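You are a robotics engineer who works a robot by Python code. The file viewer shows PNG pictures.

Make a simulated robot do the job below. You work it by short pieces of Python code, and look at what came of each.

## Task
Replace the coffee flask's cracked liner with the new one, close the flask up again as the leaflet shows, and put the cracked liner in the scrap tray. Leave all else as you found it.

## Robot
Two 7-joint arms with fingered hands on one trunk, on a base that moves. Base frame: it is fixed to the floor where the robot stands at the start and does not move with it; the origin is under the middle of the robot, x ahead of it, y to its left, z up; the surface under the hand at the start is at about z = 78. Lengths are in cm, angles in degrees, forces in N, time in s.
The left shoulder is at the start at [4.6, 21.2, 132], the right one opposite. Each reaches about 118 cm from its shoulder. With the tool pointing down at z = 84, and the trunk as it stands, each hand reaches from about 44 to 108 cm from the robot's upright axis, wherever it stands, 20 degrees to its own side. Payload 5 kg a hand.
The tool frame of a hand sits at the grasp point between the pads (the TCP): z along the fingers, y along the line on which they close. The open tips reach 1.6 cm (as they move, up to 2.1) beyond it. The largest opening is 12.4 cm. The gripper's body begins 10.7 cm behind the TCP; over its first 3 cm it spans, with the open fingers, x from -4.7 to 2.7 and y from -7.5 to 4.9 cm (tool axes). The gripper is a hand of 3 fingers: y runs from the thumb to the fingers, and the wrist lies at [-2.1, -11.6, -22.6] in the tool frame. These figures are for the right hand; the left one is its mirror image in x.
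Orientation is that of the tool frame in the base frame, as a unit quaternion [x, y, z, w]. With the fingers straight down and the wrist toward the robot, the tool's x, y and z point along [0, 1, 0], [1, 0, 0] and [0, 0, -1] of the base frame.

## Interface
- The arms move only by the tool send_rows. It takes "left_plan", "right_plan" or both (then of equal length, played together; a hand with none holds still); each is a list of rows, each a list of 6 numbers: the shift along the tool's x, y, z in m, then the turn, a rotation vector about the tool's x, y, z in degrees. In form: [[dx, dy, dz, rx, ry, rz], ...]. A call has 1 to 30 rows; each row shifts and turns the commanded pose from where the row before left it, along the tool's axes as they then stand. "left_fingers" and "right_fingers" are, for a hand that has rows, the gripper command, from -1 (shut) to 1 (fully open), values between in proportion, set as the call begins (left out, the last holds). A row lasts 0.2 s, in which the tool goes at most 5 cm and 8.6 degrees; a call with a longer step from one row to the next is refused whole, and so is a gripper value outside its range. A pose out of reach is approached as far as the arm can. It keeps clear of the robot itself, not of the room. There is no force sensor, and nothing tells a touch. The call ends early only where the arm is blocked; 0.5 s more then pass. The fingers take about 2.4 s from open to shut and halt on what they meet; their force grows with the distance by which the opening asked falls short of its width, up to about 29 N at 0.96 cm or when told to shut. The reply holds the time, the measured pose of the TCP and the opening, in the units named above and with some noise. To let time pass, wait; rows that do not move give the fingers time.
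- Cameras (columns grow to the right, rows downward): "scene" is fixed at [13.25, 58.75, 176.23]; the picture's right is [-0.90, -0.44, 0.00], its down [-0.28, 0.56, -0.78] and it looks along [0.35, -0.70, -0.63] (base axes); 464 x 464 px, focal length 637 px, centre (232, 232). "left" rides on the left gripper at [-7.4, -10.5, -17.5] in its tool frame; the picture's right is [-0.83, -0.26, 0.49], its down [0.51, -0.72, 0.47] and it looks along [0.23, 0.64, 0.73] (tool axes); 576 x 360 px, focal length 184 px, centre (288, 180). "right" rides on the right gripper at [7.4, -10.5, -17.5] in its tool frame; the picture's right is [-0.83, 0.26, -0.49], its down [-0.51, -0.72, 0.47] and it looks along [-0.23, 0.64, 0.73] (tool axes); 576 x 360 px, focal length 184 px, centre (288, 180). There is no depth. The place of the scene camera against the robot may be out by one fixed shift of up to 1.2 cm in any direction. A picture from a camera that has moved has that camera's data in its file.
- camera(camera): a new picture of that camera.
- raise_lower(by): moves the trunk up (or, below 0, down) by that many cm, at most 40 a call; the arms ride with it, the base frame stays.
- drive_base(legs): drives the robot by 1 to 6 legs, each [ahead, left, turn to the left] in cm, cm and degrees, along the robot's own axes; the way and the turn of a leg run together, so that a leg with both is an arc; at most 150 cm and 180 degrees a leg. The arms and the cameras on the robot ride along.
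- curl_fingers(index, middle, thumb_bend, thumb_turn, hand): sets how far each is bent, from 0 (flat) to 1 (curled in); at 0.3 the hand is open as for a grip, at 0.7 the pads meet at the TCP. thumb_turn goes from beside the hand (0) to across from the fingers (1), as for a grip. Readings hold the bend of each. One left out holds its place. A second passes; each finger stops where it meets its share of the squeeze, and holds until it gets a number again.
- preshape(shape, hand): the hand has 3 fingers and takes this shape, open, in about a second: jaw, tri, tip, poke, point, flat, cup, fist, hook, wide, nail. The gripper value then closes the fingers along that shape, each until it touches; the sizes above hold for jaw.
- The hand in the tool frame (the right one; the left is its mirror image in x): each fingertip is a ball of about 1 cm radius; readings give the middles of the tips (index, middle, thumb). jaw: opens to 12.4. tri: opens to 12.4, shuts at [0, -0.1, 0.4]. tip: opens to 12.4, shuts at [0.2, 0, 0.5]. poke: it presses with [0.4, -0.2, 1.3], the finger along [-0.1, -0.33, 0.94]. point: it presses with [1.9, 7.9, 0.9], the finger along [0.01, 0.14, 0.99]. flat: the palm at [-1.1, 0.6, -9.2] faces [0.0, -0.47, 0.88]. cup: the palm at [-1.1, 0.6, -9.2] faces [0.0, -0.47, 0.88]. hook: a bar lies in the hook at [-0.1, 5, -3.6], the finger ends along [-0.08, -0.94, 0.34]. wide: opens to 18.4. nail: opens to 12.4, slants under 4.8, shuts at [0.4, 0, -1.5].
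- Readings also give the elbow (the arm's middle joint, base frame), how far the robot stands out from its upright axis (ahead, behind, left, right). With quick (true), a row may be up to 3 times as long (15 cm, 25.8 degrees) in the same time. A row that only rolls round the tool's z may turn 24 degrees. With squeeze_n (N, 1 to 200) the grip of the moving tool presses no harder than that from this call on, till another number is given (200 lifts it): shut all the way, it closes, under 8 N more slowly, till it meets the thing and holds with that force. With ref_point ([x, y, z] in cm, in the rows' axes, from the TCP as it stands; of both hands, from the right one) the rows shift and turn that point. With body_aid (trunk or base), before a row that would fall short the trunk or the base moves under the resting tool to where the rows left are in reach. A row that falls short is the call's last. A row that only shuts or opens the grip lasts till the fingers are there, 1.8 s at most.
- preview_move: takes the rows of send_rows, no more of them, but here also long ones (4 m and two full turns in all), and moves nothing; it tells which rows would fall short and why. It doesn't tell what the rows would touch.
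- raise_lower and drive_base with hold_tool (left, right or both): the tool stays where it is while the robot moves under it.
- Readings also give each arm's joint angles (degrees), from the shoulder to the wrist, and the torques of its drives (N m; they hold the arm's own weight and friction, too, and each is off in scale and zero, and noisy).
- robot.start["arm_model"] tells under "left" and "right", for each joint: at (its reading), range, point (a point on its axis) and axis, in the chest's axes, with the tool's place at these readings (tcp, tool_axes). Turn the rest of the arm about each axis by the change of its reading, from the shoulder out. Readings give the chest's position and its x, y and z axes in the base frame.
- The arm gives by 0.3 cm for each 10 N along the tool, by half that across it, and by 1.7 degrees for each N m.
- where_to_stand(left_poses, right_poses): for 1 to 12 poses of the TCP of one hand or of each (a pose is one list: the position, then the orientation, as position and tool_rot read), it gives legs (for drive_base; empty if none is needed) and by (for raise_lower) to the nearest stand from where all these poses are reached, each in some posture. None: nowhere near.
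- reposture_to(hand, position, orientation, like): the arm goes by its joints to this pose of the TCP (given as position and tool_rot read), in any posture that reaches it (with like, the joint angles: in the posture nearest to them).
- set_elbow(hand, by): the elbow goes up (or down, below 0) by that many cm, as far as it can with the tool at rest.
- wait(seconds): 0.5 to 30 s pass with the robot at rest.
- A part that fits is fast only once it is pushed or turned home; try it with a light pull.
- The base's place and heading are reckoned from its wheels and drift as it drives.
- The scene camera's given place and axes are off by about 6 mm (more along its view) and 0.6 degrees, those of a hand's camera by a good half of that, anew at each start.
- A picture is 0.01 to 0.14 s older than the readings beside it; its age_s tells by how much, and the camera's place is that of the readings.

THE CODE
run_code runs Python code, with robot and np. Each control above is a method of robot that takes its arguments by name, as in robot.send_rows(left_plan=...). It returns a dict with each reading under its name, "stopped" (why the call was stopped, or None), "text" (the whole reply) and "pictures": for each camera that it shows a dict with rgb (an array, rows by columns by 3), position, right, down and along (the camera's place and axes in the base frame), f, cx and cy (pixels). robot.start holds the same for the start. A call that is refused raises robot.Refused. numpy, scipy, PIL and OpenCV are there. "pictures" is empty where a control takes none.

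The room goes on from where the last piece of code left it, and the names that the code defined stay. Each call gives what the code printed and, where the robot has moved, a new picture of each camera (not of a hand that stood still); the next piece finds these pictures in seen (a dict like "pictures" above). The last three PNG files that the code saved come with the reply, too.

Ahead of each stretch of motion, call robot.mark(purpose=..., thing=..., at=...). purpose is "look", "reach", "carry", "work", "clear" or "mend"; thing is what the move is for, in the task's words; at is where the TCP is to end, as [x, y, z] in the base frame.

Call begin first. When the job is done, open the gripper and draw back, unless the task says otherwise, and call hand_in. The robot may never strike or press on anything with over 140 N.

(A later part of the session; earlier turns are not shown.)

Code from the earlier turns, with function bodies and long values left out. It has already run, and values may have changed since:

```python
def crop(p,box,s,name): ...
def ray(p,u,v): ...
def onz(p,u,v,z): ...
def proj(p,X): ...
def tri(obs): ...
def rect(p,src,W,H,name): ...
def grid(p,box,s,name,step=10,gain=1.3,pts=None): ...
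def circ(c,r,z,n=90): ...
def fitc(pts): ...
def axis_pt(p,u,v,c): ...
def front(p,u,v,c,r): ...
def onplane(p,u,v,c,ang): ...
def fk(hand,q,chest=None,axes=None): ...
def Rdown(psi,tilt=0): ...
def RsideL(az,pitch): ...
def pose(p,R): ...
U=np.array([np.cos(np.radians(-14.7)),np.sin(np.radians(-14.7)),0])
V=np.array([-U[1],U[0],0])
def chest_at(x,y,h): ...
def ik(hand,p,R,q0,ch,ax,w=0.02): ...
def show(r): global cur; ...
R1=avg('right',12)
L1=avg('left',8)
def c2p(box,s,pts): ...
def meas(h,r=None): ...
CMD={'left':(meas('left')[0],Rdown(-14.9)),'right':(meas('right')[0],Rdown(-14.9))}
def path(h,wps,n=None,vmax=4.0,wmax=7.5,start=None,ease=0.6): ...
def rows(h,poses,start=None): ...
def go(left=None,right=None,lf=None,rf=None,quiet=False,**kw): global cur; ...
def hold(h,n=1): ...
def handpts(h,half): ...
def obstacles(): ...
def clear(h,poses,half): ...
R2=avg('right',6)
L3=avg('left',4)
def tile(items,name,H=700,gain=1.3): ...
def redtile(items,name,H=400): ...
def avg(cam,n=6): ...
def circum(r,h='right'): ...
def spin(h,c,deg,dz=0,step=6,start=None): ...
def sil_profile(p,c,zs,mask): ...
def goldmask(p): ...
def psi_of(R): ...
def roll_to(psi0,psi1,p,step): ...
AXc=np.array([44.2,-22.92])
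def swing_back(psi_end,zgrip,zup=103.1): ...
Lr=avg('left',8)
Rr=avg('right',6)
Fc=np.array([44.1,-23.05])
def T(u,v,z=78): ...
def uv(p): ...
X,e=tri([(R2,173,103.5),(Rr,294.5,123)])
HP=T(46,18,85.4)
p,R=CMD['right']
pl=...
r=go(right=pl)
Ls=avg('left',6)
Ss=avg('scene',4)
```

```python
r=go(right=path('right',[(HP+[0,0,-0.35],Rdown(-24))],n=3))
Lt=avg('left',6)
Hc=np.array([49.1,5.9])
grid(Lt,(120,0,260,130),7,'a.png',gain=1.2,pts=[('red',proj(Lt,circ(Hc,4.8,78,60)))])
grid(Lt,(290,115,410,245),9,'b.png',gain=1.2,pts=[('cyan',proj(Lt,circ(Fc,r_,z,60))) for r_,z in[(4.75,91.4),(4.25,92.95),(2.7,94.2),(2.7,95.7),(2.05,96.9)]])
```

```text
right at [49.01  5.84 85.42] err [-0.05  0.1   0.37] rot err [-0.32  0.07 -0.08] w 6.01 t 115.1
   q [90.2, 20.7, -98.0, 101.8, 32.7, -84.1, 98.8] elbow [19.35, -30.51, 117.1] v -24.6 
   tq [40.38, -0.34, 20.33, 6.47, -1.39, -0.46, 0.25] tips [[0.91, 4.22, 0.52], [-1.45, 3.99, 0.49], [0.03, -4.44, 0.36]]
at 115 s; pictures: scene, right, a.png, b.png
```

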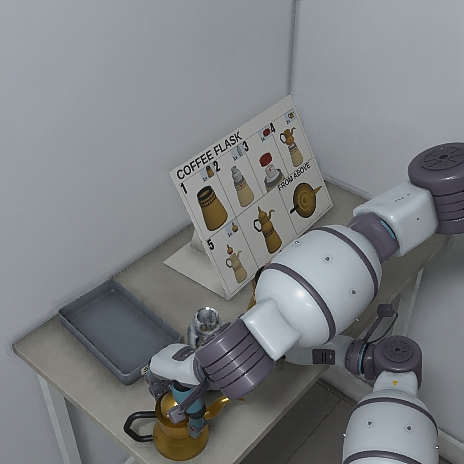

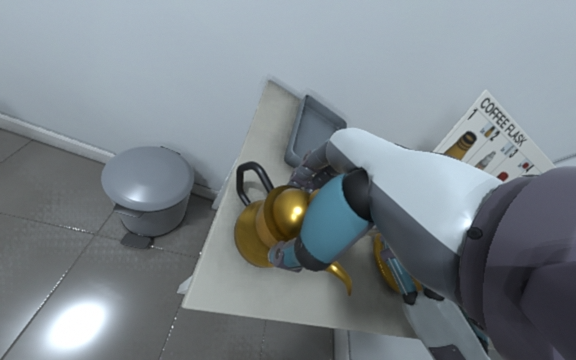

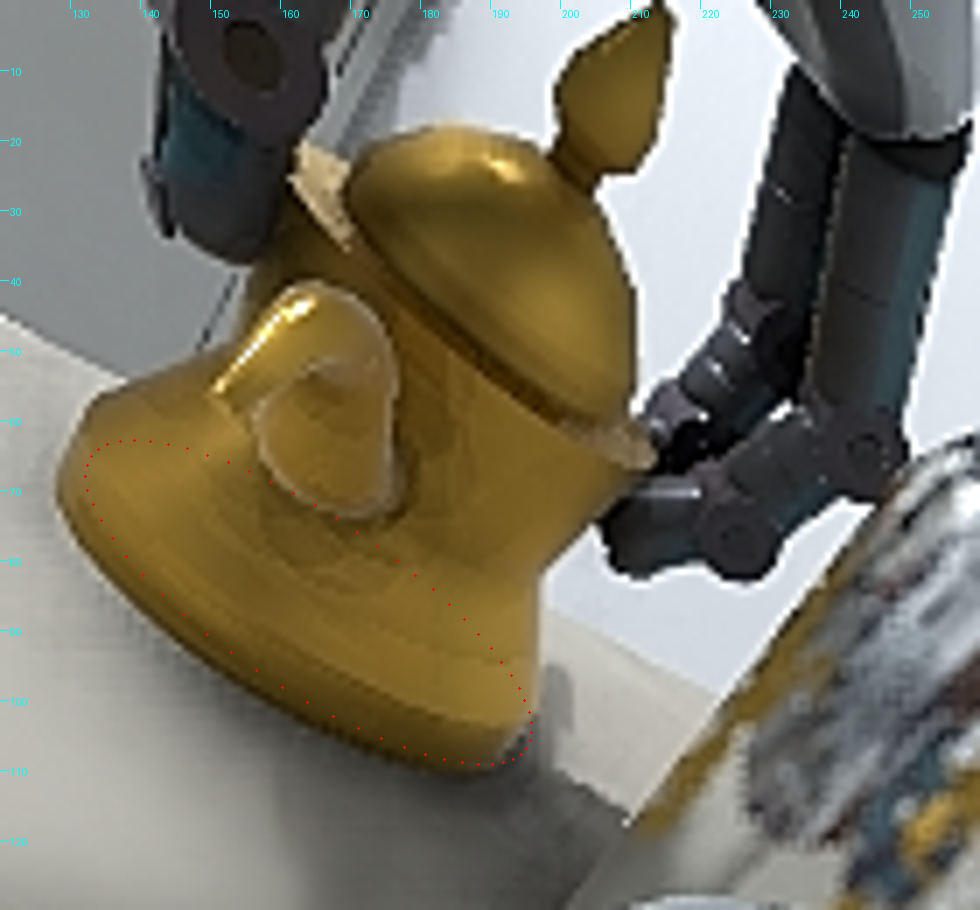

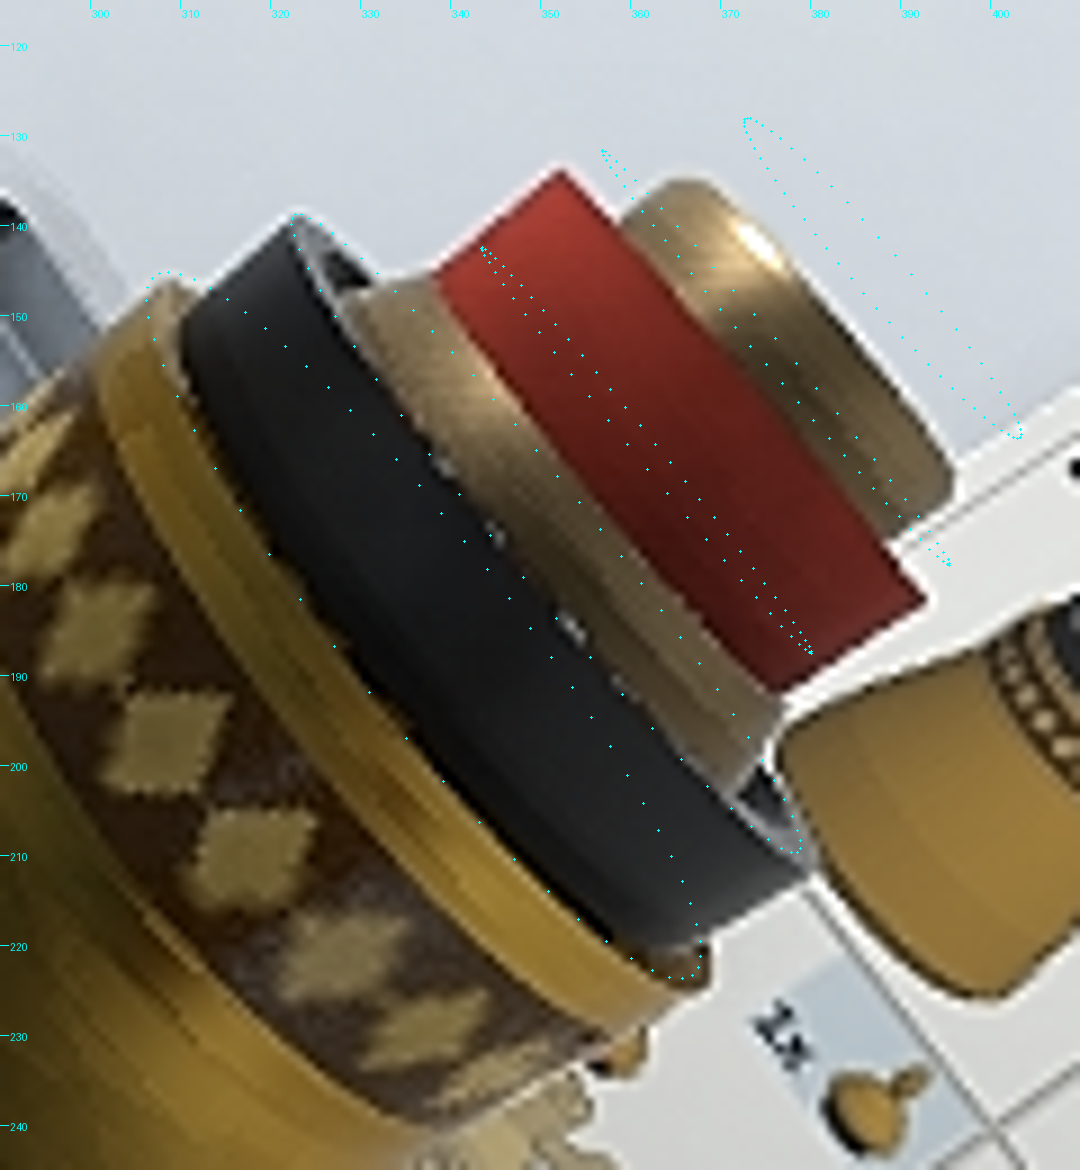

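```python
Bx=(290,115)
for n,q in dict(rTL=(561,168),rTR=(929,600),rBL=(436,274),rBR=(778,695),nL=(668,180),nR=(952,478),cL=(296,213),cR=(812,868),sL=(160,278),sR=(706,980)).items():
    print(n,np.round(axis_pt(Lt,*c2p(Bx,9,[q])[0],Fc),2))
HEAD_DOWN=(CMD['right'][0].copy(),CMD['right'][1].copy(),meas('right')[0].copy())
R20=Rdown(-20)
RINGP=np.r_[AXc,95.25]+0.15*R20[:,0]
robot.mark(purpose='clear',thing="flask's top",at=[float(v) for v in HP+[0,0,12]])
p,R=CMD['right']
r=go(right=[(p+[0,0,-0.08],R)]*1,rf=0.5)
robot.mark(purpose='reach',thing='red ring',at=[float(v) for v in RINGP])
pl=path('right',[(HP+[0,0,6],R),(HP+[-0.2,-1,12.5],R),([46.5,-8,100.3],R20),(RINGP+[0.1,1.2,4.6],R20),(RINGP+[0,0,2.0],R20),(RINGP,R20)],vmax=3.5)
r=go(right=pl)
Lu=avg('left',4);Ru=avg('right',4)
tile([(Lu,(280,60,460,250)),(Ru,(220,160,350,290))],'a.png',H=800,gain=1.2)
```

```text
rTL [95.29  2.83]
rTR [95.36  2.87]
rBL [93.67  2.79]
rBR [93.7   2.87]
nL [96.    2.04]
nR [96.22  2.02]
cL [92.98  4.26]
cR [92.97  4.44]
sL [91.44  4.69]
sR [91.51  4.85]
right at [49.03  5.72 85.13] err [-0.03 -0.02  0.16] rot err [-0.32  0.07 -0.08] w 9.41 t 117.0
   q [90.0, 20.8, -98.1, 101.8, 32.4, -83.9, 98.9] elbow [19.23, -30.69, 116.67] v -24.8 
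   tq [41.94, 0.07, 20.21, 6.12, -1.39, -0.09, 0.19] tips [[0.79, 5.59, 0.47], [-1.63, 5.6, 0.49], [0.07, -5.84, 0.39]]
right at [ 44.39 -22.74  95.26] err [0.14 0.04 0.01] rot err [ 0.03  0.16 -0.11] w 9.43 t 121.3
   q [95.6, 54.7, -92.4, 114.3, 41.9, -68.8, 75.5] elbow [0.19, -49.63, 125.35] v -48.0 
   tq [35.94, 5.22, 20.82, 4.23, -1.19, 0.46, 0.23] tips [[0.79, 5.59, 0.47], [-1.63, 5.6, 0.49], [0.07, -5.84, 0.39]]
at 121 s; pictures: scene, right, a.png
```

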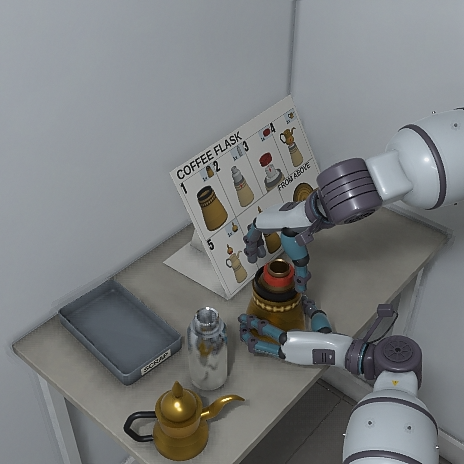

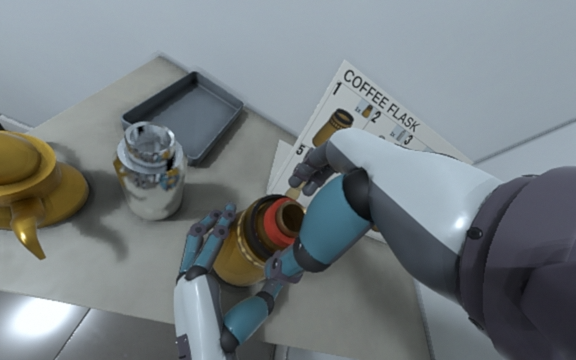

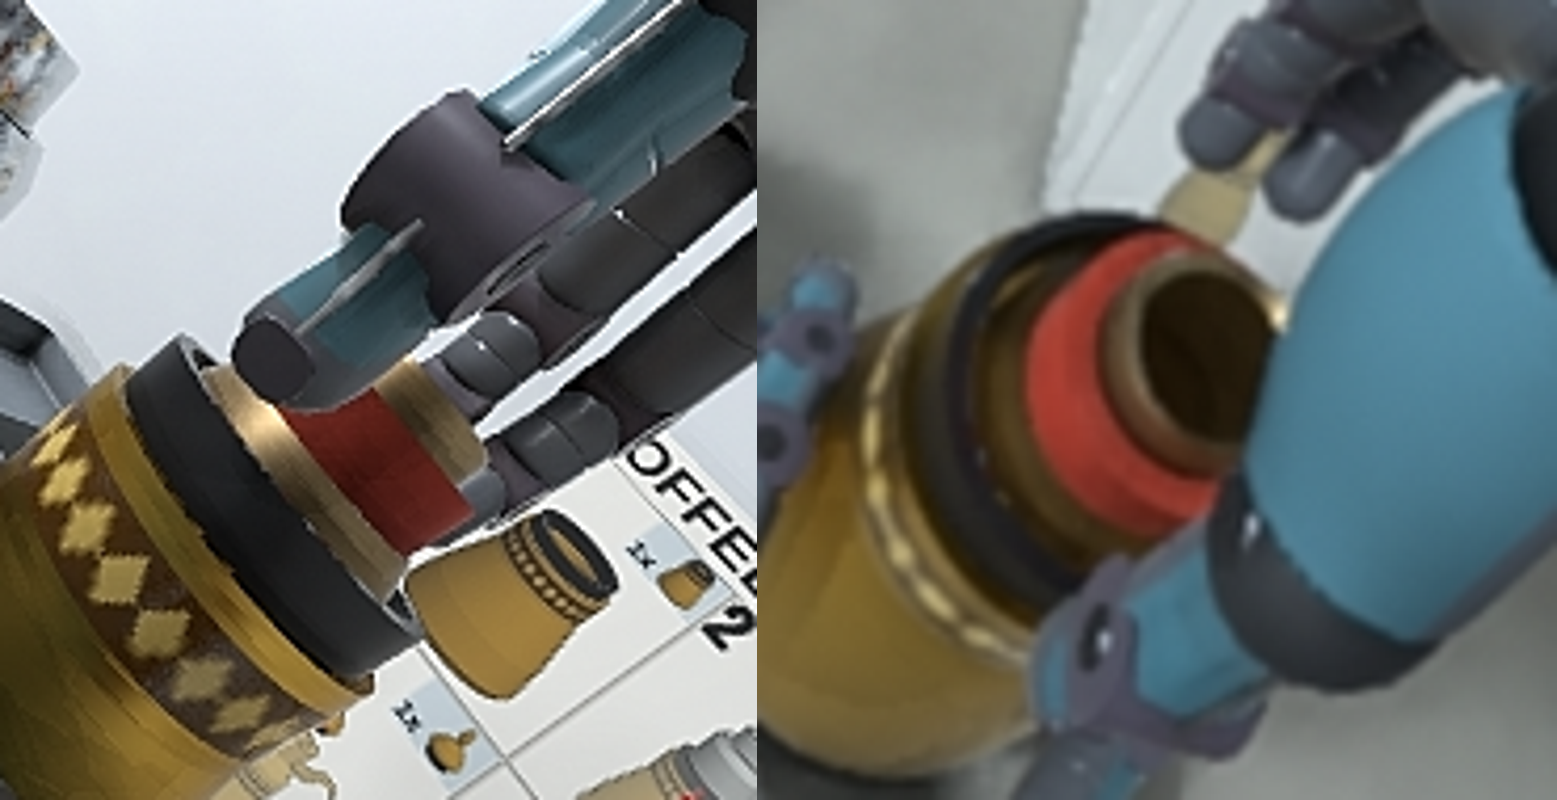

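```python
r=go(right=hold('right'),rf=-1,squeeze_n=12); print(circum(r))
RING_ON=(CMD['right'][0].copy(),CMD['right'][1].copy(),meas('right')[0].copy())
Lv0=avg('left',4);Rv0=avg('right',4)
robot.mark(purpose='carry',thing='red ring',at=[float(v) for v in T(47,-23.5,79.6)])
r=go(right=path('right',[(RINGP+[0,0,1.3],R20)],n=3)); print(circum(r))
Lv=avg('left',4)
tile([(Lv0,(280,60,460,250)),(Lv,(280,60,460,250))],'a.png',H=800,gain=1.2)
```

```text
right at [ 44.39 -22.74  95.26] err [0.14 0.04 0.01] rot err [ 0.03  0.16 -0.11] w 4.79 t 123.7
   q [95.6, 54.7, -92.4, 114.3, 41.9, -68.8, 75.5] elbow [0.19, -49.63, 125.35] v -48.0 
   tq [35.79, 5.95, 20.65, 5.21, -1.2, 0.33, 0.23] tips [[0.81, 3.17, 0.52], [-1.52, 2.97, 0.53], [-0.03, -3.82, 0.31]]
(array([-0.07, -0.27]), np.float64(3.550282744845014), array([ 44.11, -22.71,  95.26]))
right at [ 44.38 -22.67  96.57] err [0.13 0.11 0.02] rot err [-0.07  0.09  0.05] w 4.67 t 125.4
   q [96.3, 55.0, -91.6, 114.9, 43.0, -69.8, 74.9] elbow [-0.14, -49.72, 125.4] v -48.1 
   tq [36.52, 3.95, 20.66, 4.86, -1.09, 0.37, 0.35] tips [[0.86, 3.12, 0.53], [-1.58, 2.92, 0.48], [0.0, -3.81, 0.45]]
(array([-0.09, -0.28]), np.float64(3.530598227495998), array([ 44.09, -22.66,  96.57]))
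at 125 s; pictures: scene, right, a.png
```

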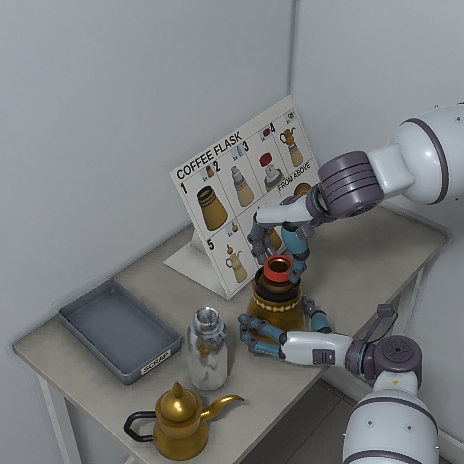

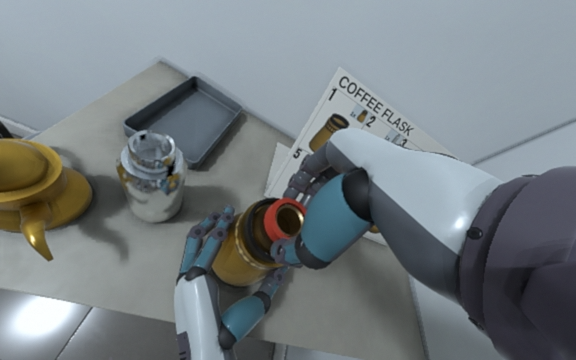

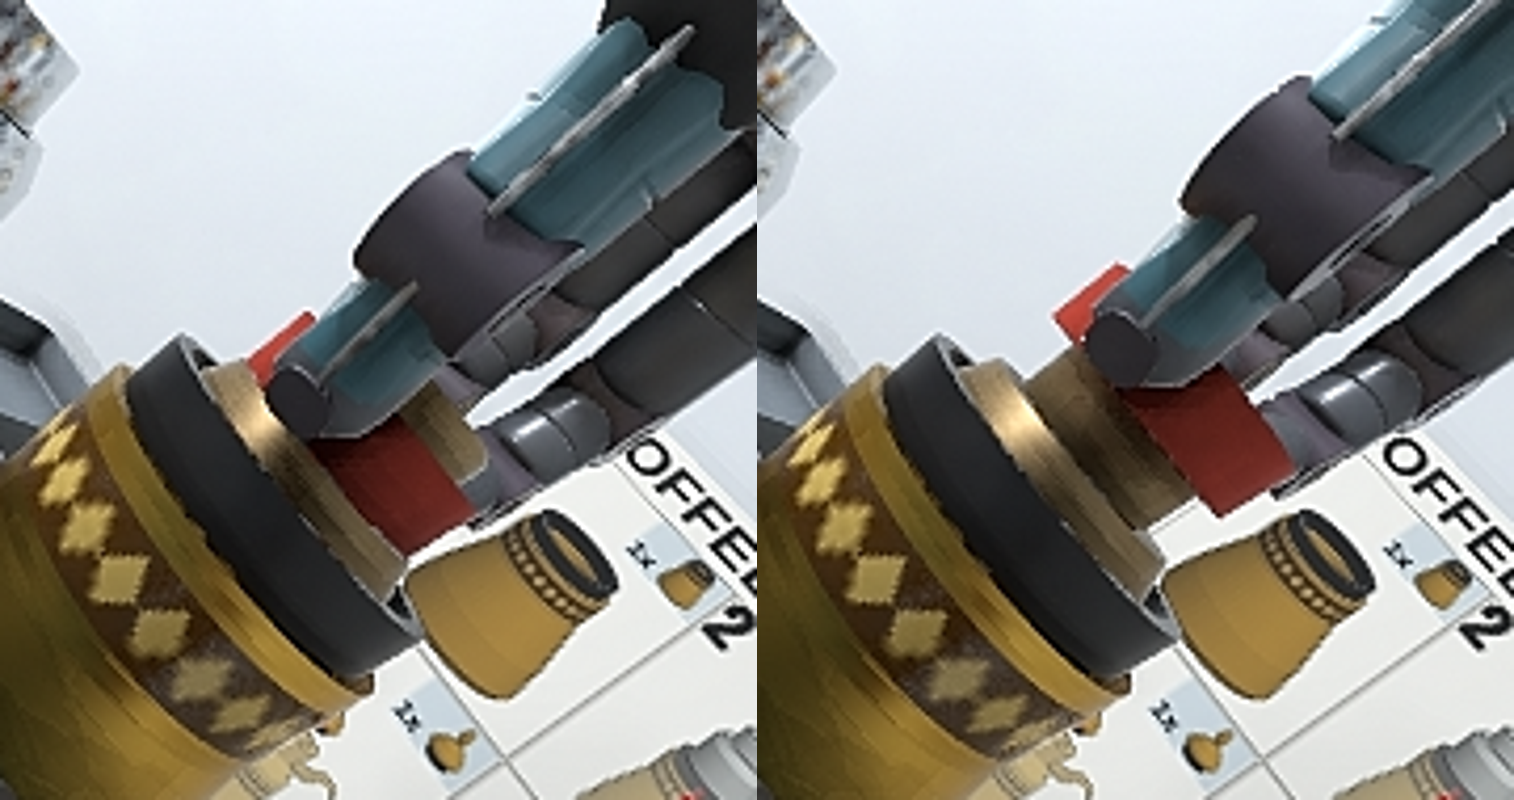

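```python
R8=Rdown(-8)
GP=T(53,-23.5,79.6); print(GP)
pl=path('right',[(RINGP+[0,0,3.4],R20),(RINGP+[0.3,-5,4.2],Rdown(-16)),(GP+[0,0.6,16],R8),(GP+[0,0,6],R8),(GP+[0,0,0.9],R8)],vmax=3.3)
print(np.array([q for q,_ in pl]))
print(robot.preview_move(right_plan=rows('right',pl))['text'])
r=go(right=pl); print(r['stands out'])
Lw=avg('left',4);Rw=avg('right',4)
tile([(Lw,(280,100,500,360)),(Rw,(220,160,350,290))],'a.png',H=800,gain=1.2)
```

```text
[ 45.3  -36.18  79.6 ]
[[ 44.25 -22.78  98.32]
 [ 44.3  -23.71  99.08]
 [ 44.51 -27.23  99.44]
 [ 44.78 -30.39  99.02]
 [ 45.11 -33.62  97.64]
 [ 45.3  -35.51  95.84]
 [ 45.3  -35.84  93.6 ]
 [ 45.3  -36.05  90.53]
 [ 45.3  -36.16  87.23]
 [ 45.3  -36.18  84.28]
 [ 45.3  -36.18  82.04]
 [ 45.3  -36.18  80.5 ]]
every row is in reach
right fingertips at the last pose, as now bent (base frame): [[48.5, -35.7, 80.0], [47.9, -38.2, 80.0], [41.5, -35.6, 80.1]]
right at [ 45.22 -36.04  80.41] err [-0.08  0.14 -0.09] rot err [ 0.15 -0.17 -0.03] w 4.64 t 128.3
   q [87.3, 58.8, -96.7, 95.2, 43.8, -38.6, 53.8] elbow [-4.15, -50.71, 121.28] v -50.1 
   tq [35.06, 12.07, 19.99, 4.5, -0.62, 0.81, 0.27] tips [[0.86, 3.02, 0.49], [-1.58, 2.92, 0.48], [0.0, -3.81, 0.45]]
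[82.5, 26.0, 28.5, 68.5]
at 128 s; pictures: scene, right, a.png
```

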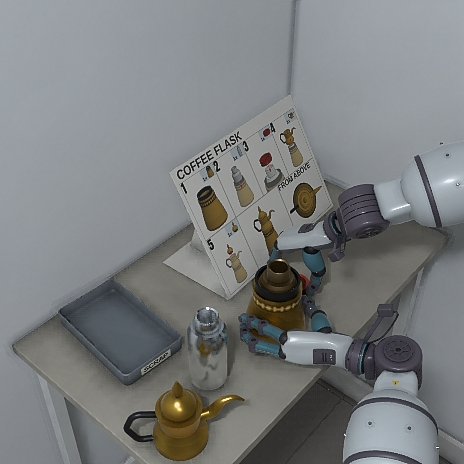

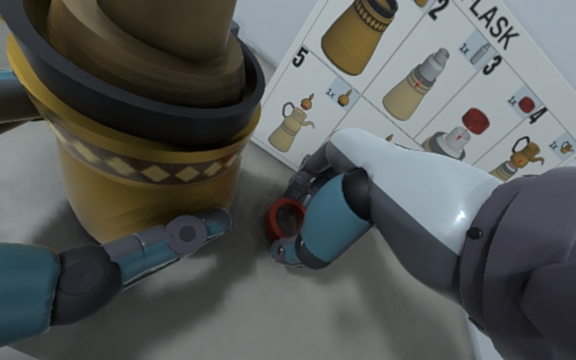

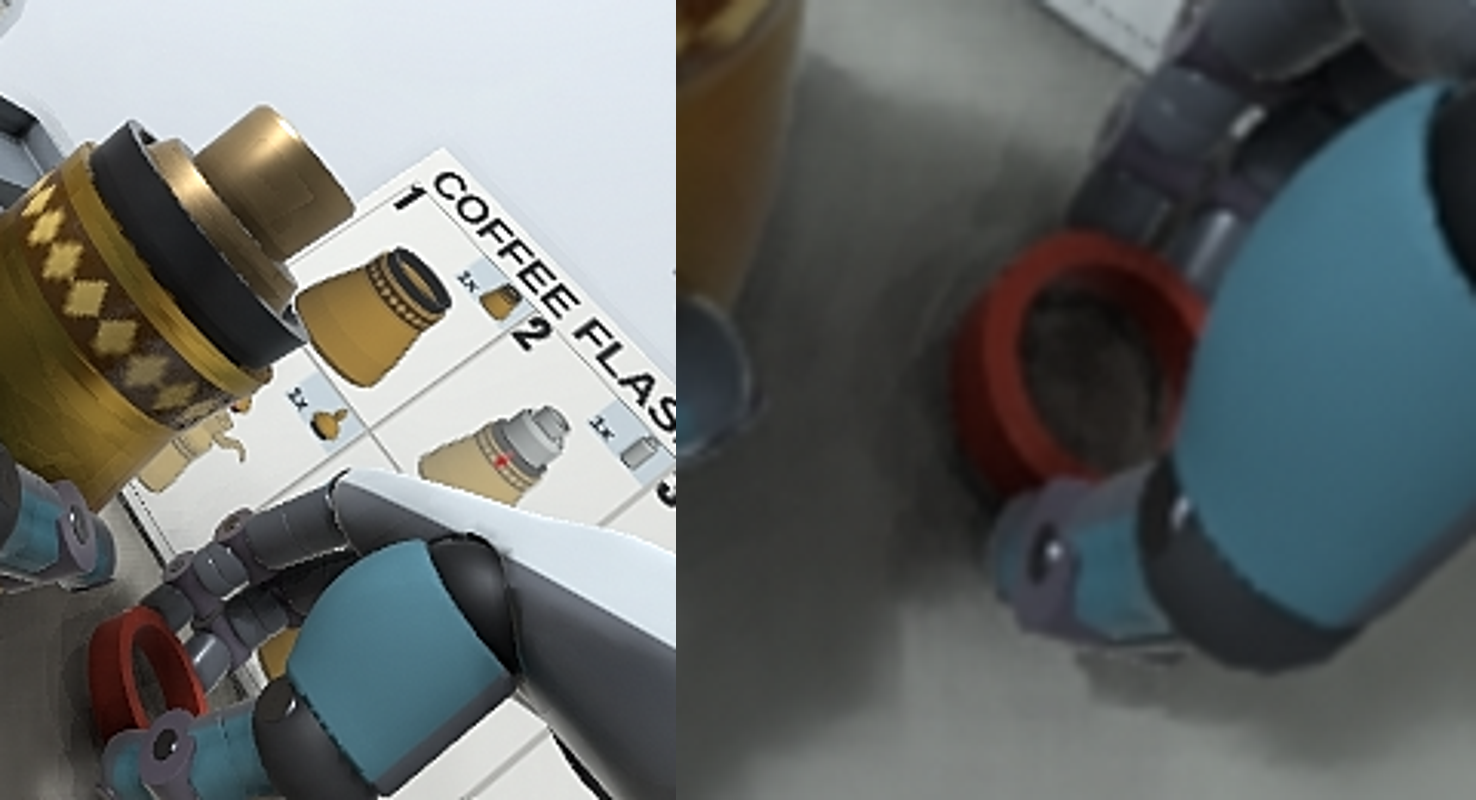

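```python
r=go(right=path('right',[(GP+[0,0,0.05],R8)],n=2))
RING_DOWN=(CMD['right'][0].copy(),CMD['right'][1].copy(),meas('right')[0].copy())
Rx0=avg('right',4)
robot.mark(purpose='clear',thing='red ring',at=[float(v) for v in GP+[0,0,10]])
r=go(right=hold('right'),rf=0.15,quiet=True)
Rx=avg('right',4);Lx=avg('left',4)
NECK=np.r_[AXc,95.4]+0.2*R20[:,0]+[-0.1,0,0]
robot.mark(purpose='reach',thing='cracked liner',at=[float(v) for v in NECK])
pl=path('right',[(GP+[0,0,6],R8),(GP+[0,0.3,16],R8),(NECK+[0.4,-6,4.0],Rdown(-16)),(NECK+[0,-0.3,3.2],R20),(NECK,R20)],vmax=3.5)
r=go(right=pl)
Ly=avg('left',4);Ry=avg('right',4)
tile([(Rx0,(220,160,350,290)),(Rx,(220,160,350,290))],'a.png',H=700,gain=1.6)
tile([(Ly,(280,60,460,360)),(Ry,(220,160,350,290))],'b.png',H=800,gain=1.2)
```

```text
right at [ 45.26 -36.26  79.53] err [-0.04 -0.08 -0.12] rot err [ 0.15 -0.17 -0.11] w 4.64 t 129.0
   q [86.6, 58.5, -96.6, 94.6, 43.3, -38.0, 53.9] elbow [-3.99, -50.8, 120.84] v -50.1 
   tq [36.66, 11.75, 20.34, 5.44, -0.68, 0.98, 0.27] tips [[0.86, 3.02, 0.49], [-1.58, 2.92, 0.48], [0.0, -3.81, 0.45]]
right at [ 45.25 -36.26  79.55] err [-0.05 -0.08 -0.1 ] rot err [ 0.15 -0.17 -0.11] w 7.14 t 130.3
right at [ 44.17 -22.68  95.28] err [ 0.    0.05 -0.12] rot err [-0.16  0.03 -0.04] w 7.13 t 133.2
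   q [96.6, 54.8, -93.0, 114.9, 41.9, -69.1, 75.9] elbow [-0.11, -49.81, 125.15] v -48.2 
   tq [36.51, 5.86, 20.44, 4.49, -1.3, 0.43, 0.29] tips [[0.91, 4.54, 0.53], [-1.56, 4.46, 0.52], [0.01, -4.66, 0.38]]
at 133 s; pictures: scene, right, a.png, b.png
```

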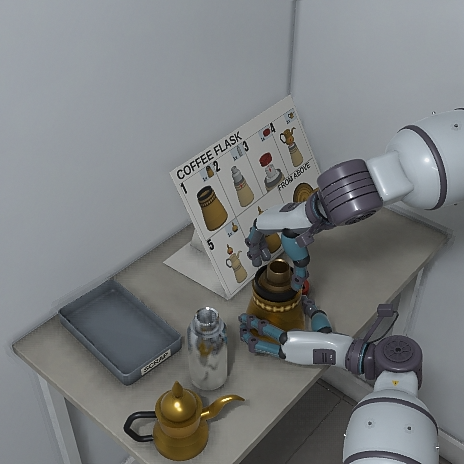

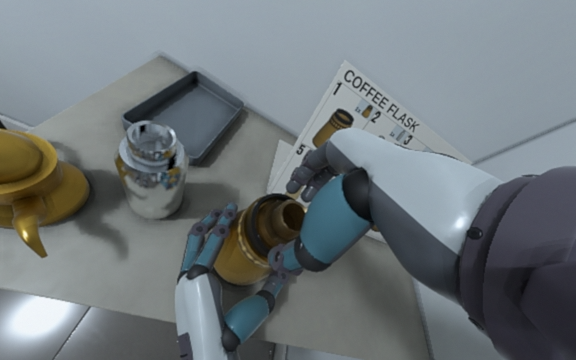

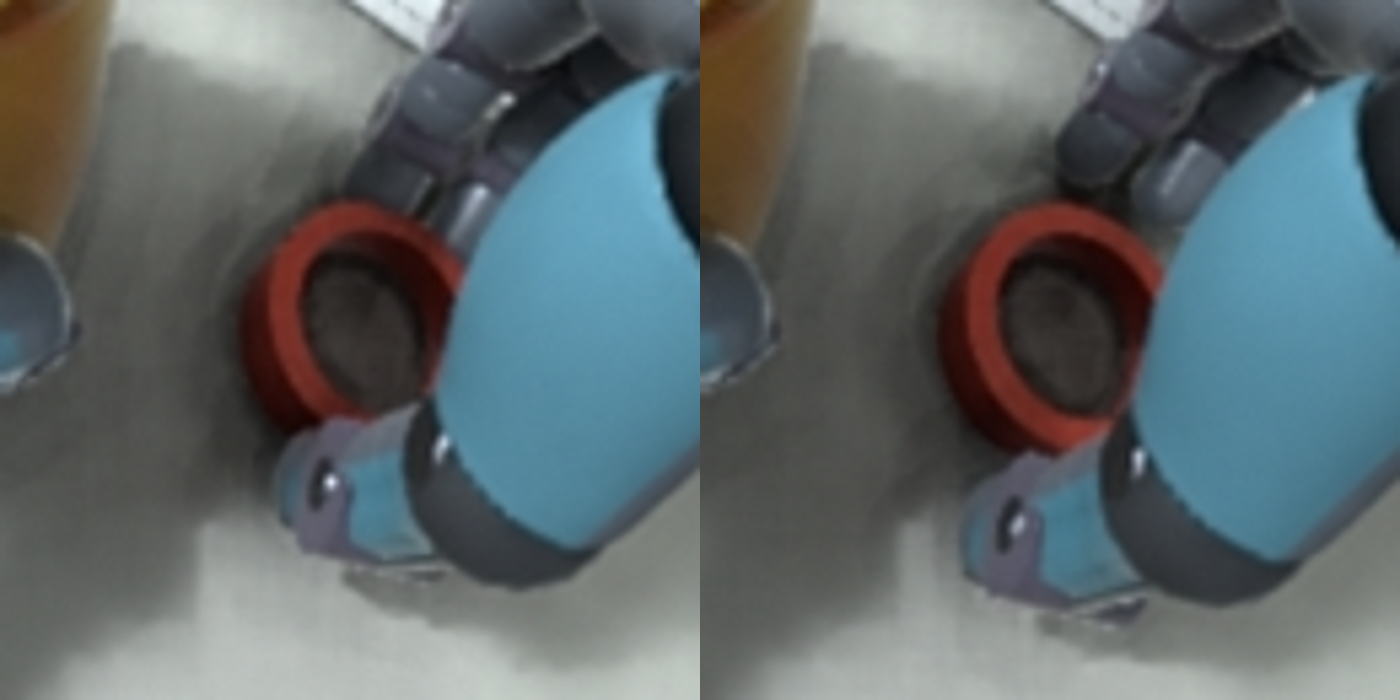

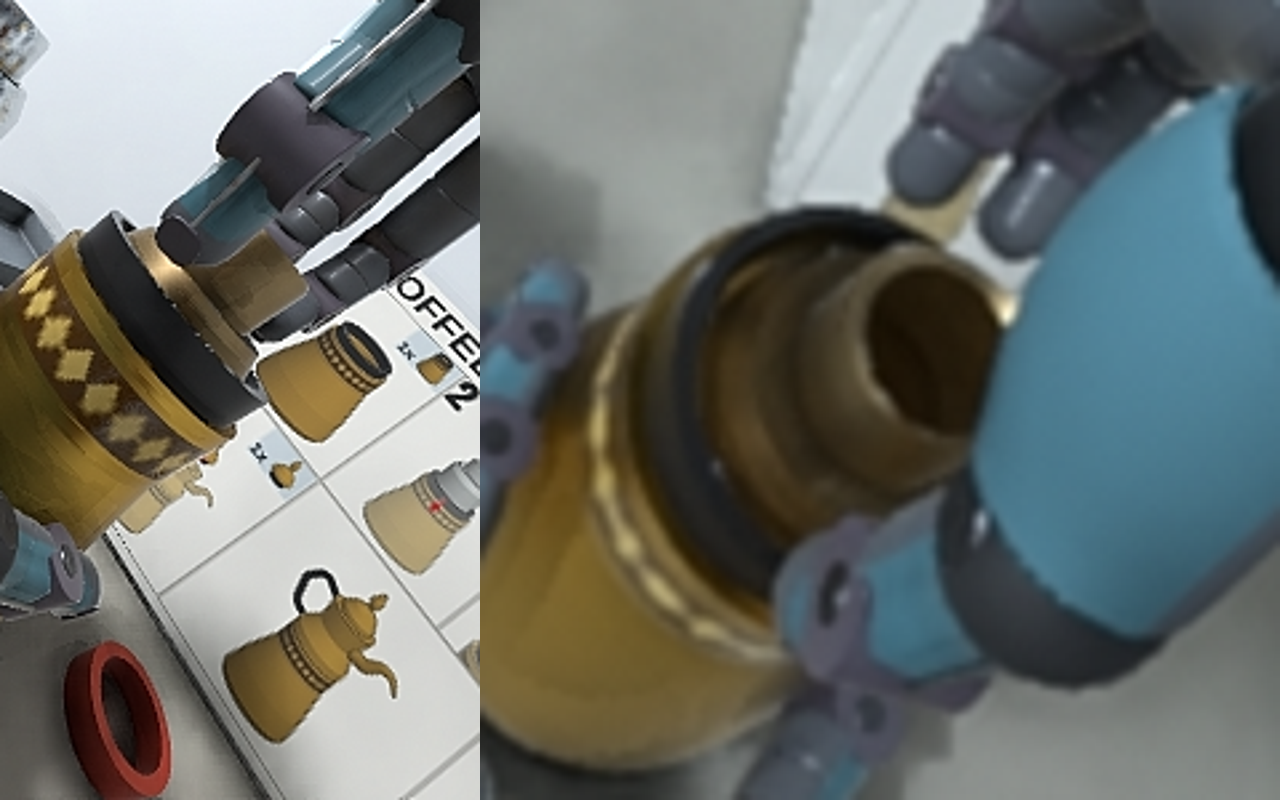

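```python
r=go(right=hold('right'),rf=-1,squeeze_n=13); print(circum(r))
OLD_IN=(CMD['right'][0].copy(),CMD['right'][1].copy(),meas('right')[0].copy())
Lz0=avg('left',4);Rz0=avg('right',4);Sz0=avg('scene',4)
robot.mark(purpose='carry',thing='cracked liner',at=[float(v) for v in T(63,-3,93.8)])
r=go(right=path('right',[(NECK+[0,0,2],R20)],n=3)); print(circum(r))
Lz=avg('left',3)
tile([(Lz0,(280,40,480,250)),(Lz,(280,40,480,250))],'a.png',H=800,gain=1.2)
```

```text
right at [ 44.24 -22.75  95.21] err [ 0.07 -0.02 -0.19] rot err [-0.16  0.03 -0.04] w 3.24 t 135.2
   q [96.6, 54.9, -93.0, 114.9, 41.8, -69.1, 75.8] elbow [-0.02, -49.76, 125.29] v -48.1 
   tq [34.39, 4.79, 20.43, 5.36, -1.06, 0.2, 0.21] tips [[0.88, 2.33, 0.57], [-1.65, 2.3, 0.55], [0.03, -3.17, 0.49]]
(array([-0.35, -0.29]), np.float64(2.9005729845539236), array([ 43.84, -22.98,  95.21]))
right at [ 44.25 -22.73  97.45] err [0.08 0.   0.05] rot err [-0.25 -0.04 -0.04] w 2.97 t 136.5
   q [98.1, 55.2, -92.7, 115.6, 43.5, -70.0, 75.3] elbow [-0.18, -50.05, 126.27] v -48.5 
   tq [36.01, 4.98, 21.23, 4.27, -0.97, 0.23, 0.13] tips [[0.78, 2.42, 0.57], [-1.57, 2.18, 0.54], [0.01, -2.94, 0.42]]
(array([-0.14, -0.18]), np.float64(2.7612159005127928), array([ 44.03, -22.8 ,  97.45]))
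at 136 s; pictures: scene, right, a.png
```

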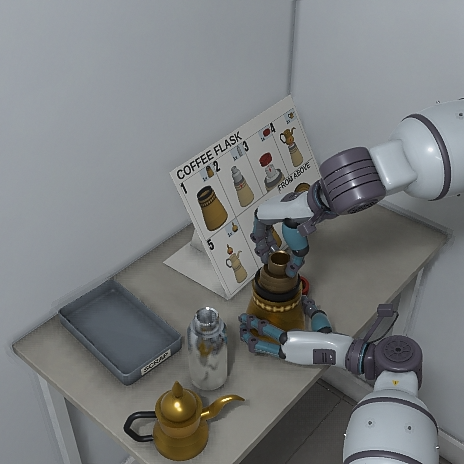

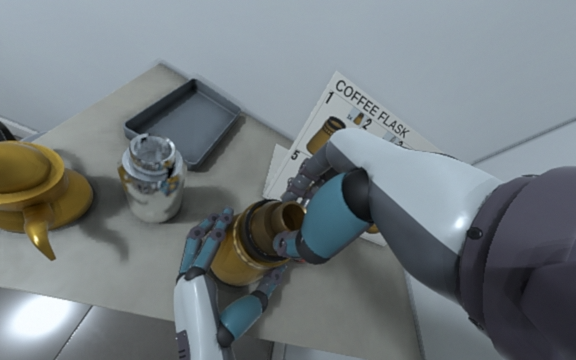

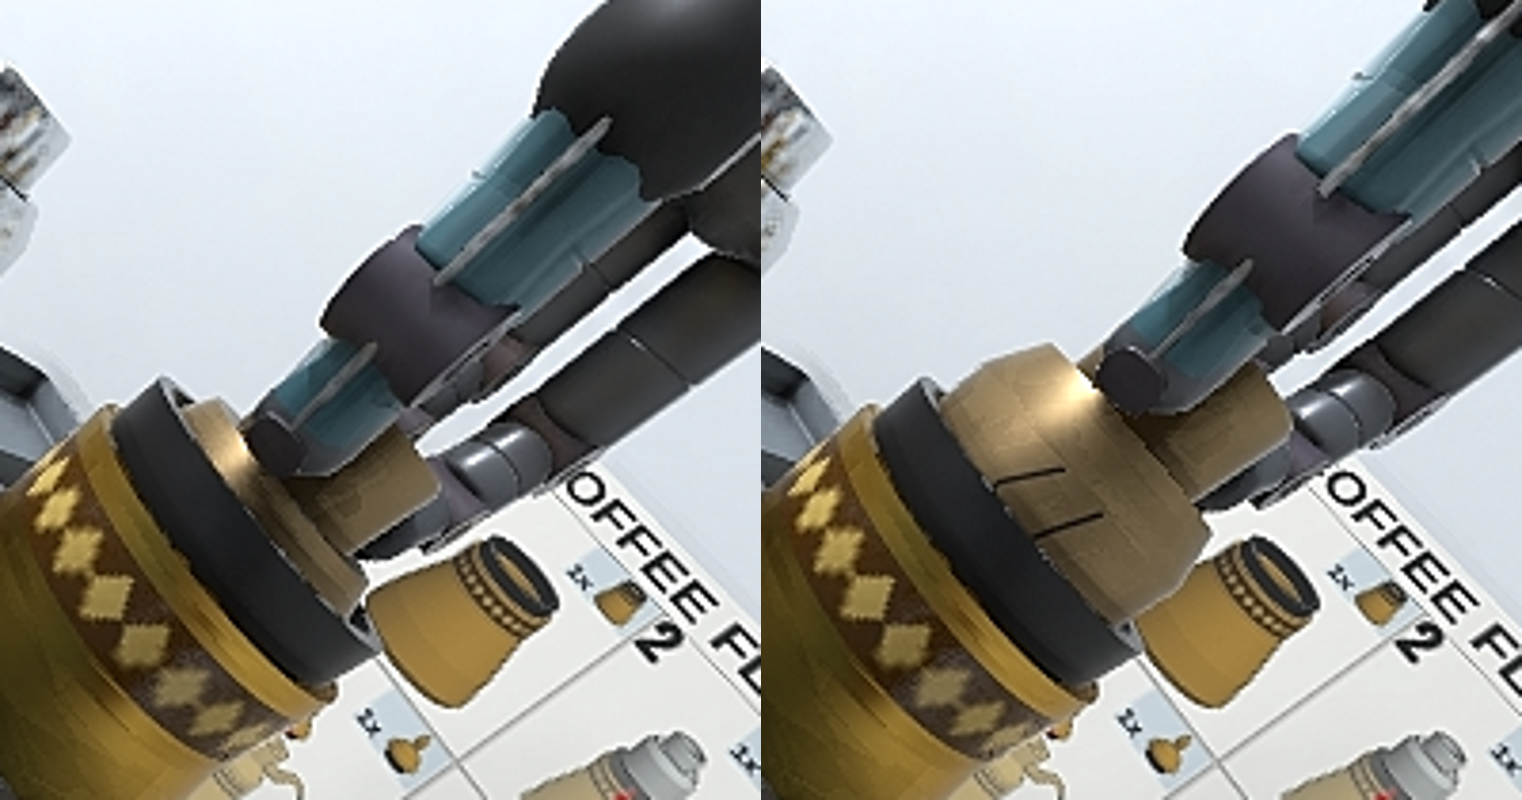

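```python
r=go(right=path('right',[(NECK+[0,0,15.8],R20)],vmax=2.8)); print(circum(r))
OLD_OUT=(CMD['right'][0].copy(),CMD['right'][1].copy(),meas('right')[0].copy())
LA=avg('left',6);RA=avg('right',6);SA=avg('scene',4)
grid(LA,(280,0,576,260),4,'a.png',gain=1.2)
tile([(RA,(190,160,350,310)),(SA,(230,200,330,350))],'b.png',H=800,gain=1.3)
```

```text
right at [ 44.09 -22.79 111.21] err [-0.08 -0.06  0.01] rot err [-0.04  0.25  0.05] w 2.97 t 138.1
   q [107.2, 56.2, -86.3, 117.5, 56.6, -78.5, 69.2] elbow [-0.45, -50.39, 131.45] v -48.9 
   tq [38.21, 1.28, 21.15, 0.75, -1.39, 0.46, 0.28] tips [[0.78, 2.42, 0.57], [-1.57, 2.18, 0.54], [-0.13, -2.99, 0.41]]
(array([-0.14, -0.21]), np.float64(2.783057529557083), array([ 43.85, -22.85, 111.21]))
at 138 s; pictures: scene, right, a.png, b.png
```

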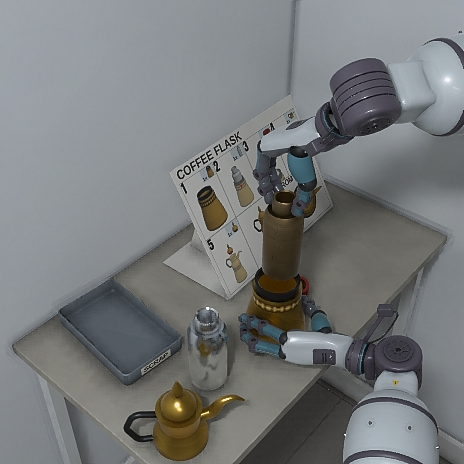

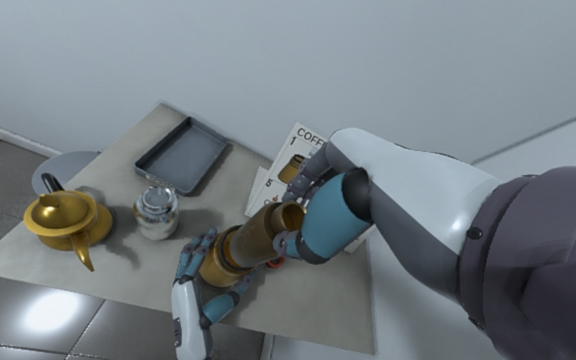

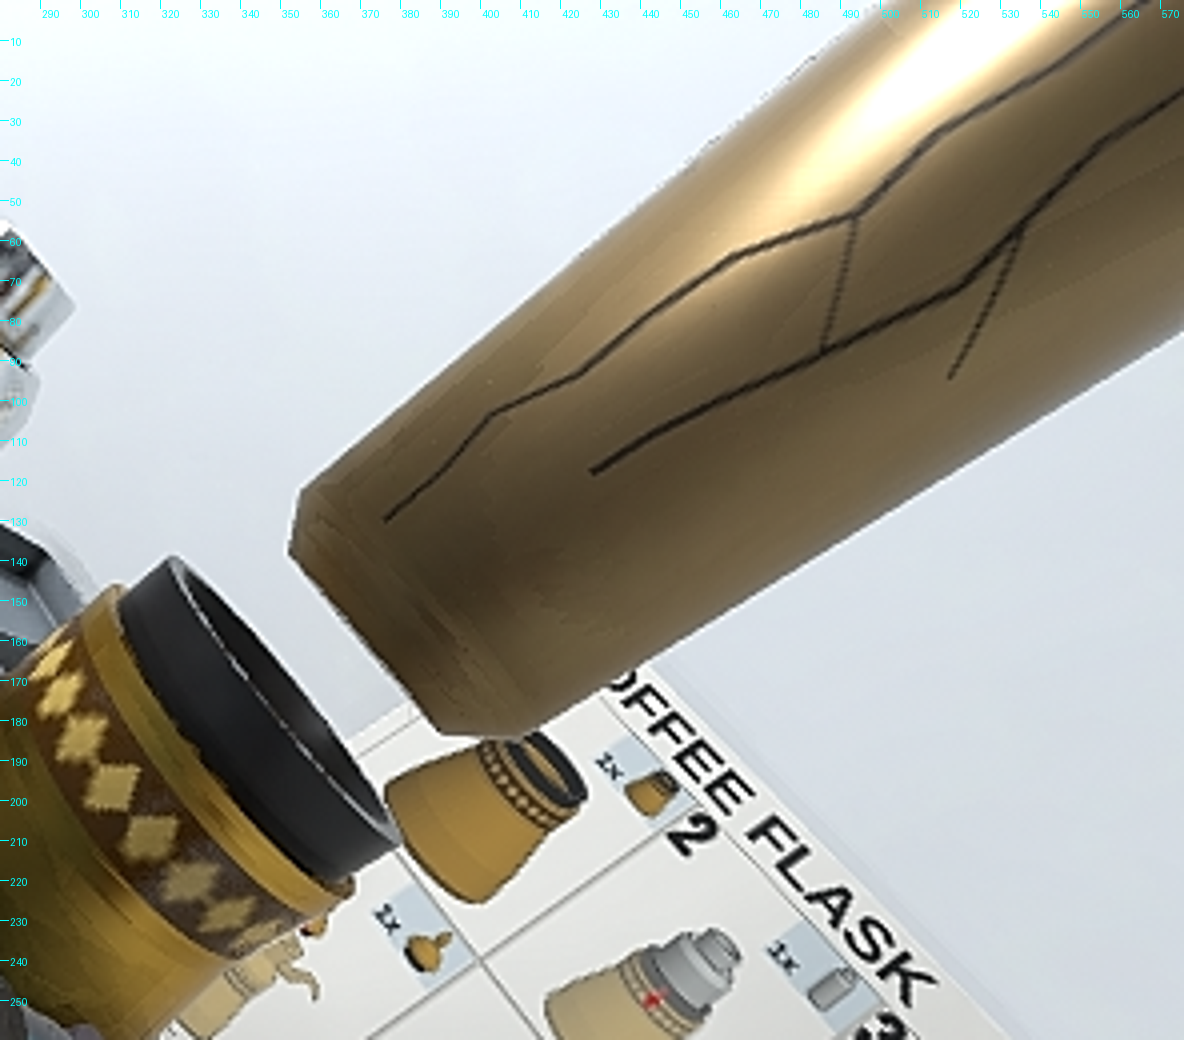

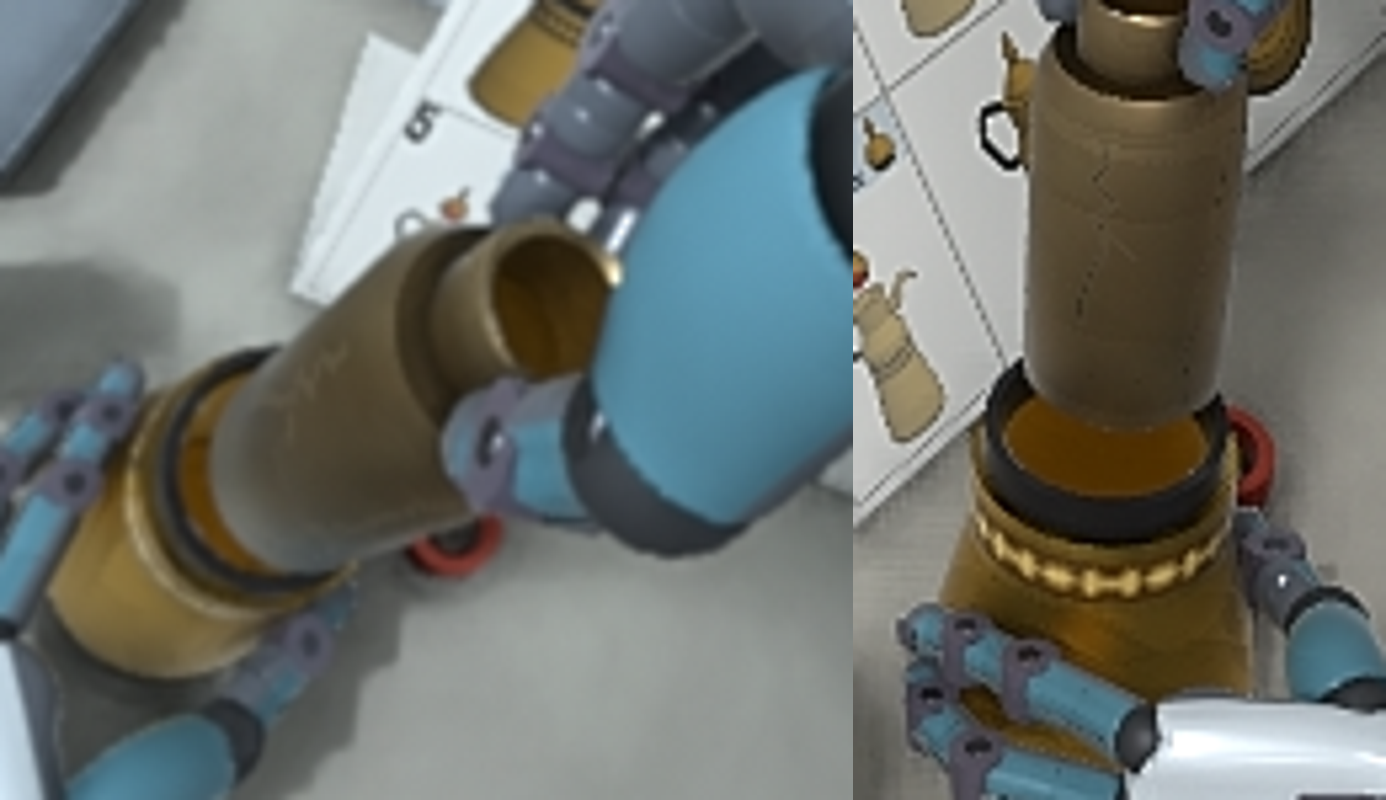

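```python
Bx=(280,0)
for n,q in dict(bL=(289,553),bR=(440,735),cL=(301,490),cR=(520,738),uL=(700,155),uR=(1000,440),colL=(173,555),colR=(400,845)).items():
    print(n,np.round(axis_pt(LA,*c2p(Bx,4,[q])[0],Fc),2))
OP=T(63,-3.7,94.0); print(OP)
```

```text
bL [95.09  2.45]
bR [95.1   2.99]
cL [96.15  3.42]
cR [96.27  3.92]
uL [104.91   3.47]
uR [104.83   3.78]
colL [93.03  4.2 ]
colR [93.    4.55]
[ 60.   -19.57  94.  ]
at 138 s; pictures: none, as the robot has not moved
```

```python
OP=T(63,-3.7,94.05)
robot.mark(purpose='carry',thing='cracked liner',at=[float(v) for v in OP])
pl=path('right',[([52,-21,110.8],R20),(OP+[-1,-0.2,12.5],R20),(OP+[0,0,5],R20),(OP+[0,0,1.2],R20)],vmax=3.2)+[(OP+[0,0,0.5],R20),(OP,R20)]
print(np.array([q for q,_ in pl]))
r=go(right=pl); print(circum(r))
LB=avg('left',3);RB=avg('right',6);SB=avg('scene',4)
tile([(RB,(130,120,350,310)),(SB,(130,230,290,400))],'b.png',H=800,gain=1.3)
```

```text
[[ 45.91 -22.32 111.18]
 [ 48.37 -21.76 111.08]
 [ 51.36 -21.13 110.86]
 [ 54.57 -20.53 110.1 ]
 [ 57.69 -19.99 108.24]
 [ 59.17 -19.73 105.97]
 [ 59.75 -19.62 102.82]
 [ 60.   -19.57  99.42]
 [ 60.   -19.57  96.95]
 [ 60.   -19.57  95.25]
 [ 60.   -19.57  94.55]
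 [ 60.   -19.57  94.05]]
right at [ 59.85 -19.57  94.13] err [-0.15 -0.    0.08] rot err [-0.19 -0.13  0.05] w 2.88 t 140.9
   q [97.2, 37.6, -92.0, 90.0, 46.1, -64.3, 69.2] elbow [11.91, -42.0, 124.02] v -37.6 
   tq [45.94, 3.73, 20.88, 4.06, -1.19, 0.45, 0.2] tips [[0.85, 2.37, 0.64], [-1.57, 2.18, 0.54], [0.05, -3.03, 0.4]]
(array([-0.16, -0.24]), np.float64(2.798841929293151), array([ 59.57, -19.64,  94.13]))
at 141 s; pictures: scene, right, b.png
```

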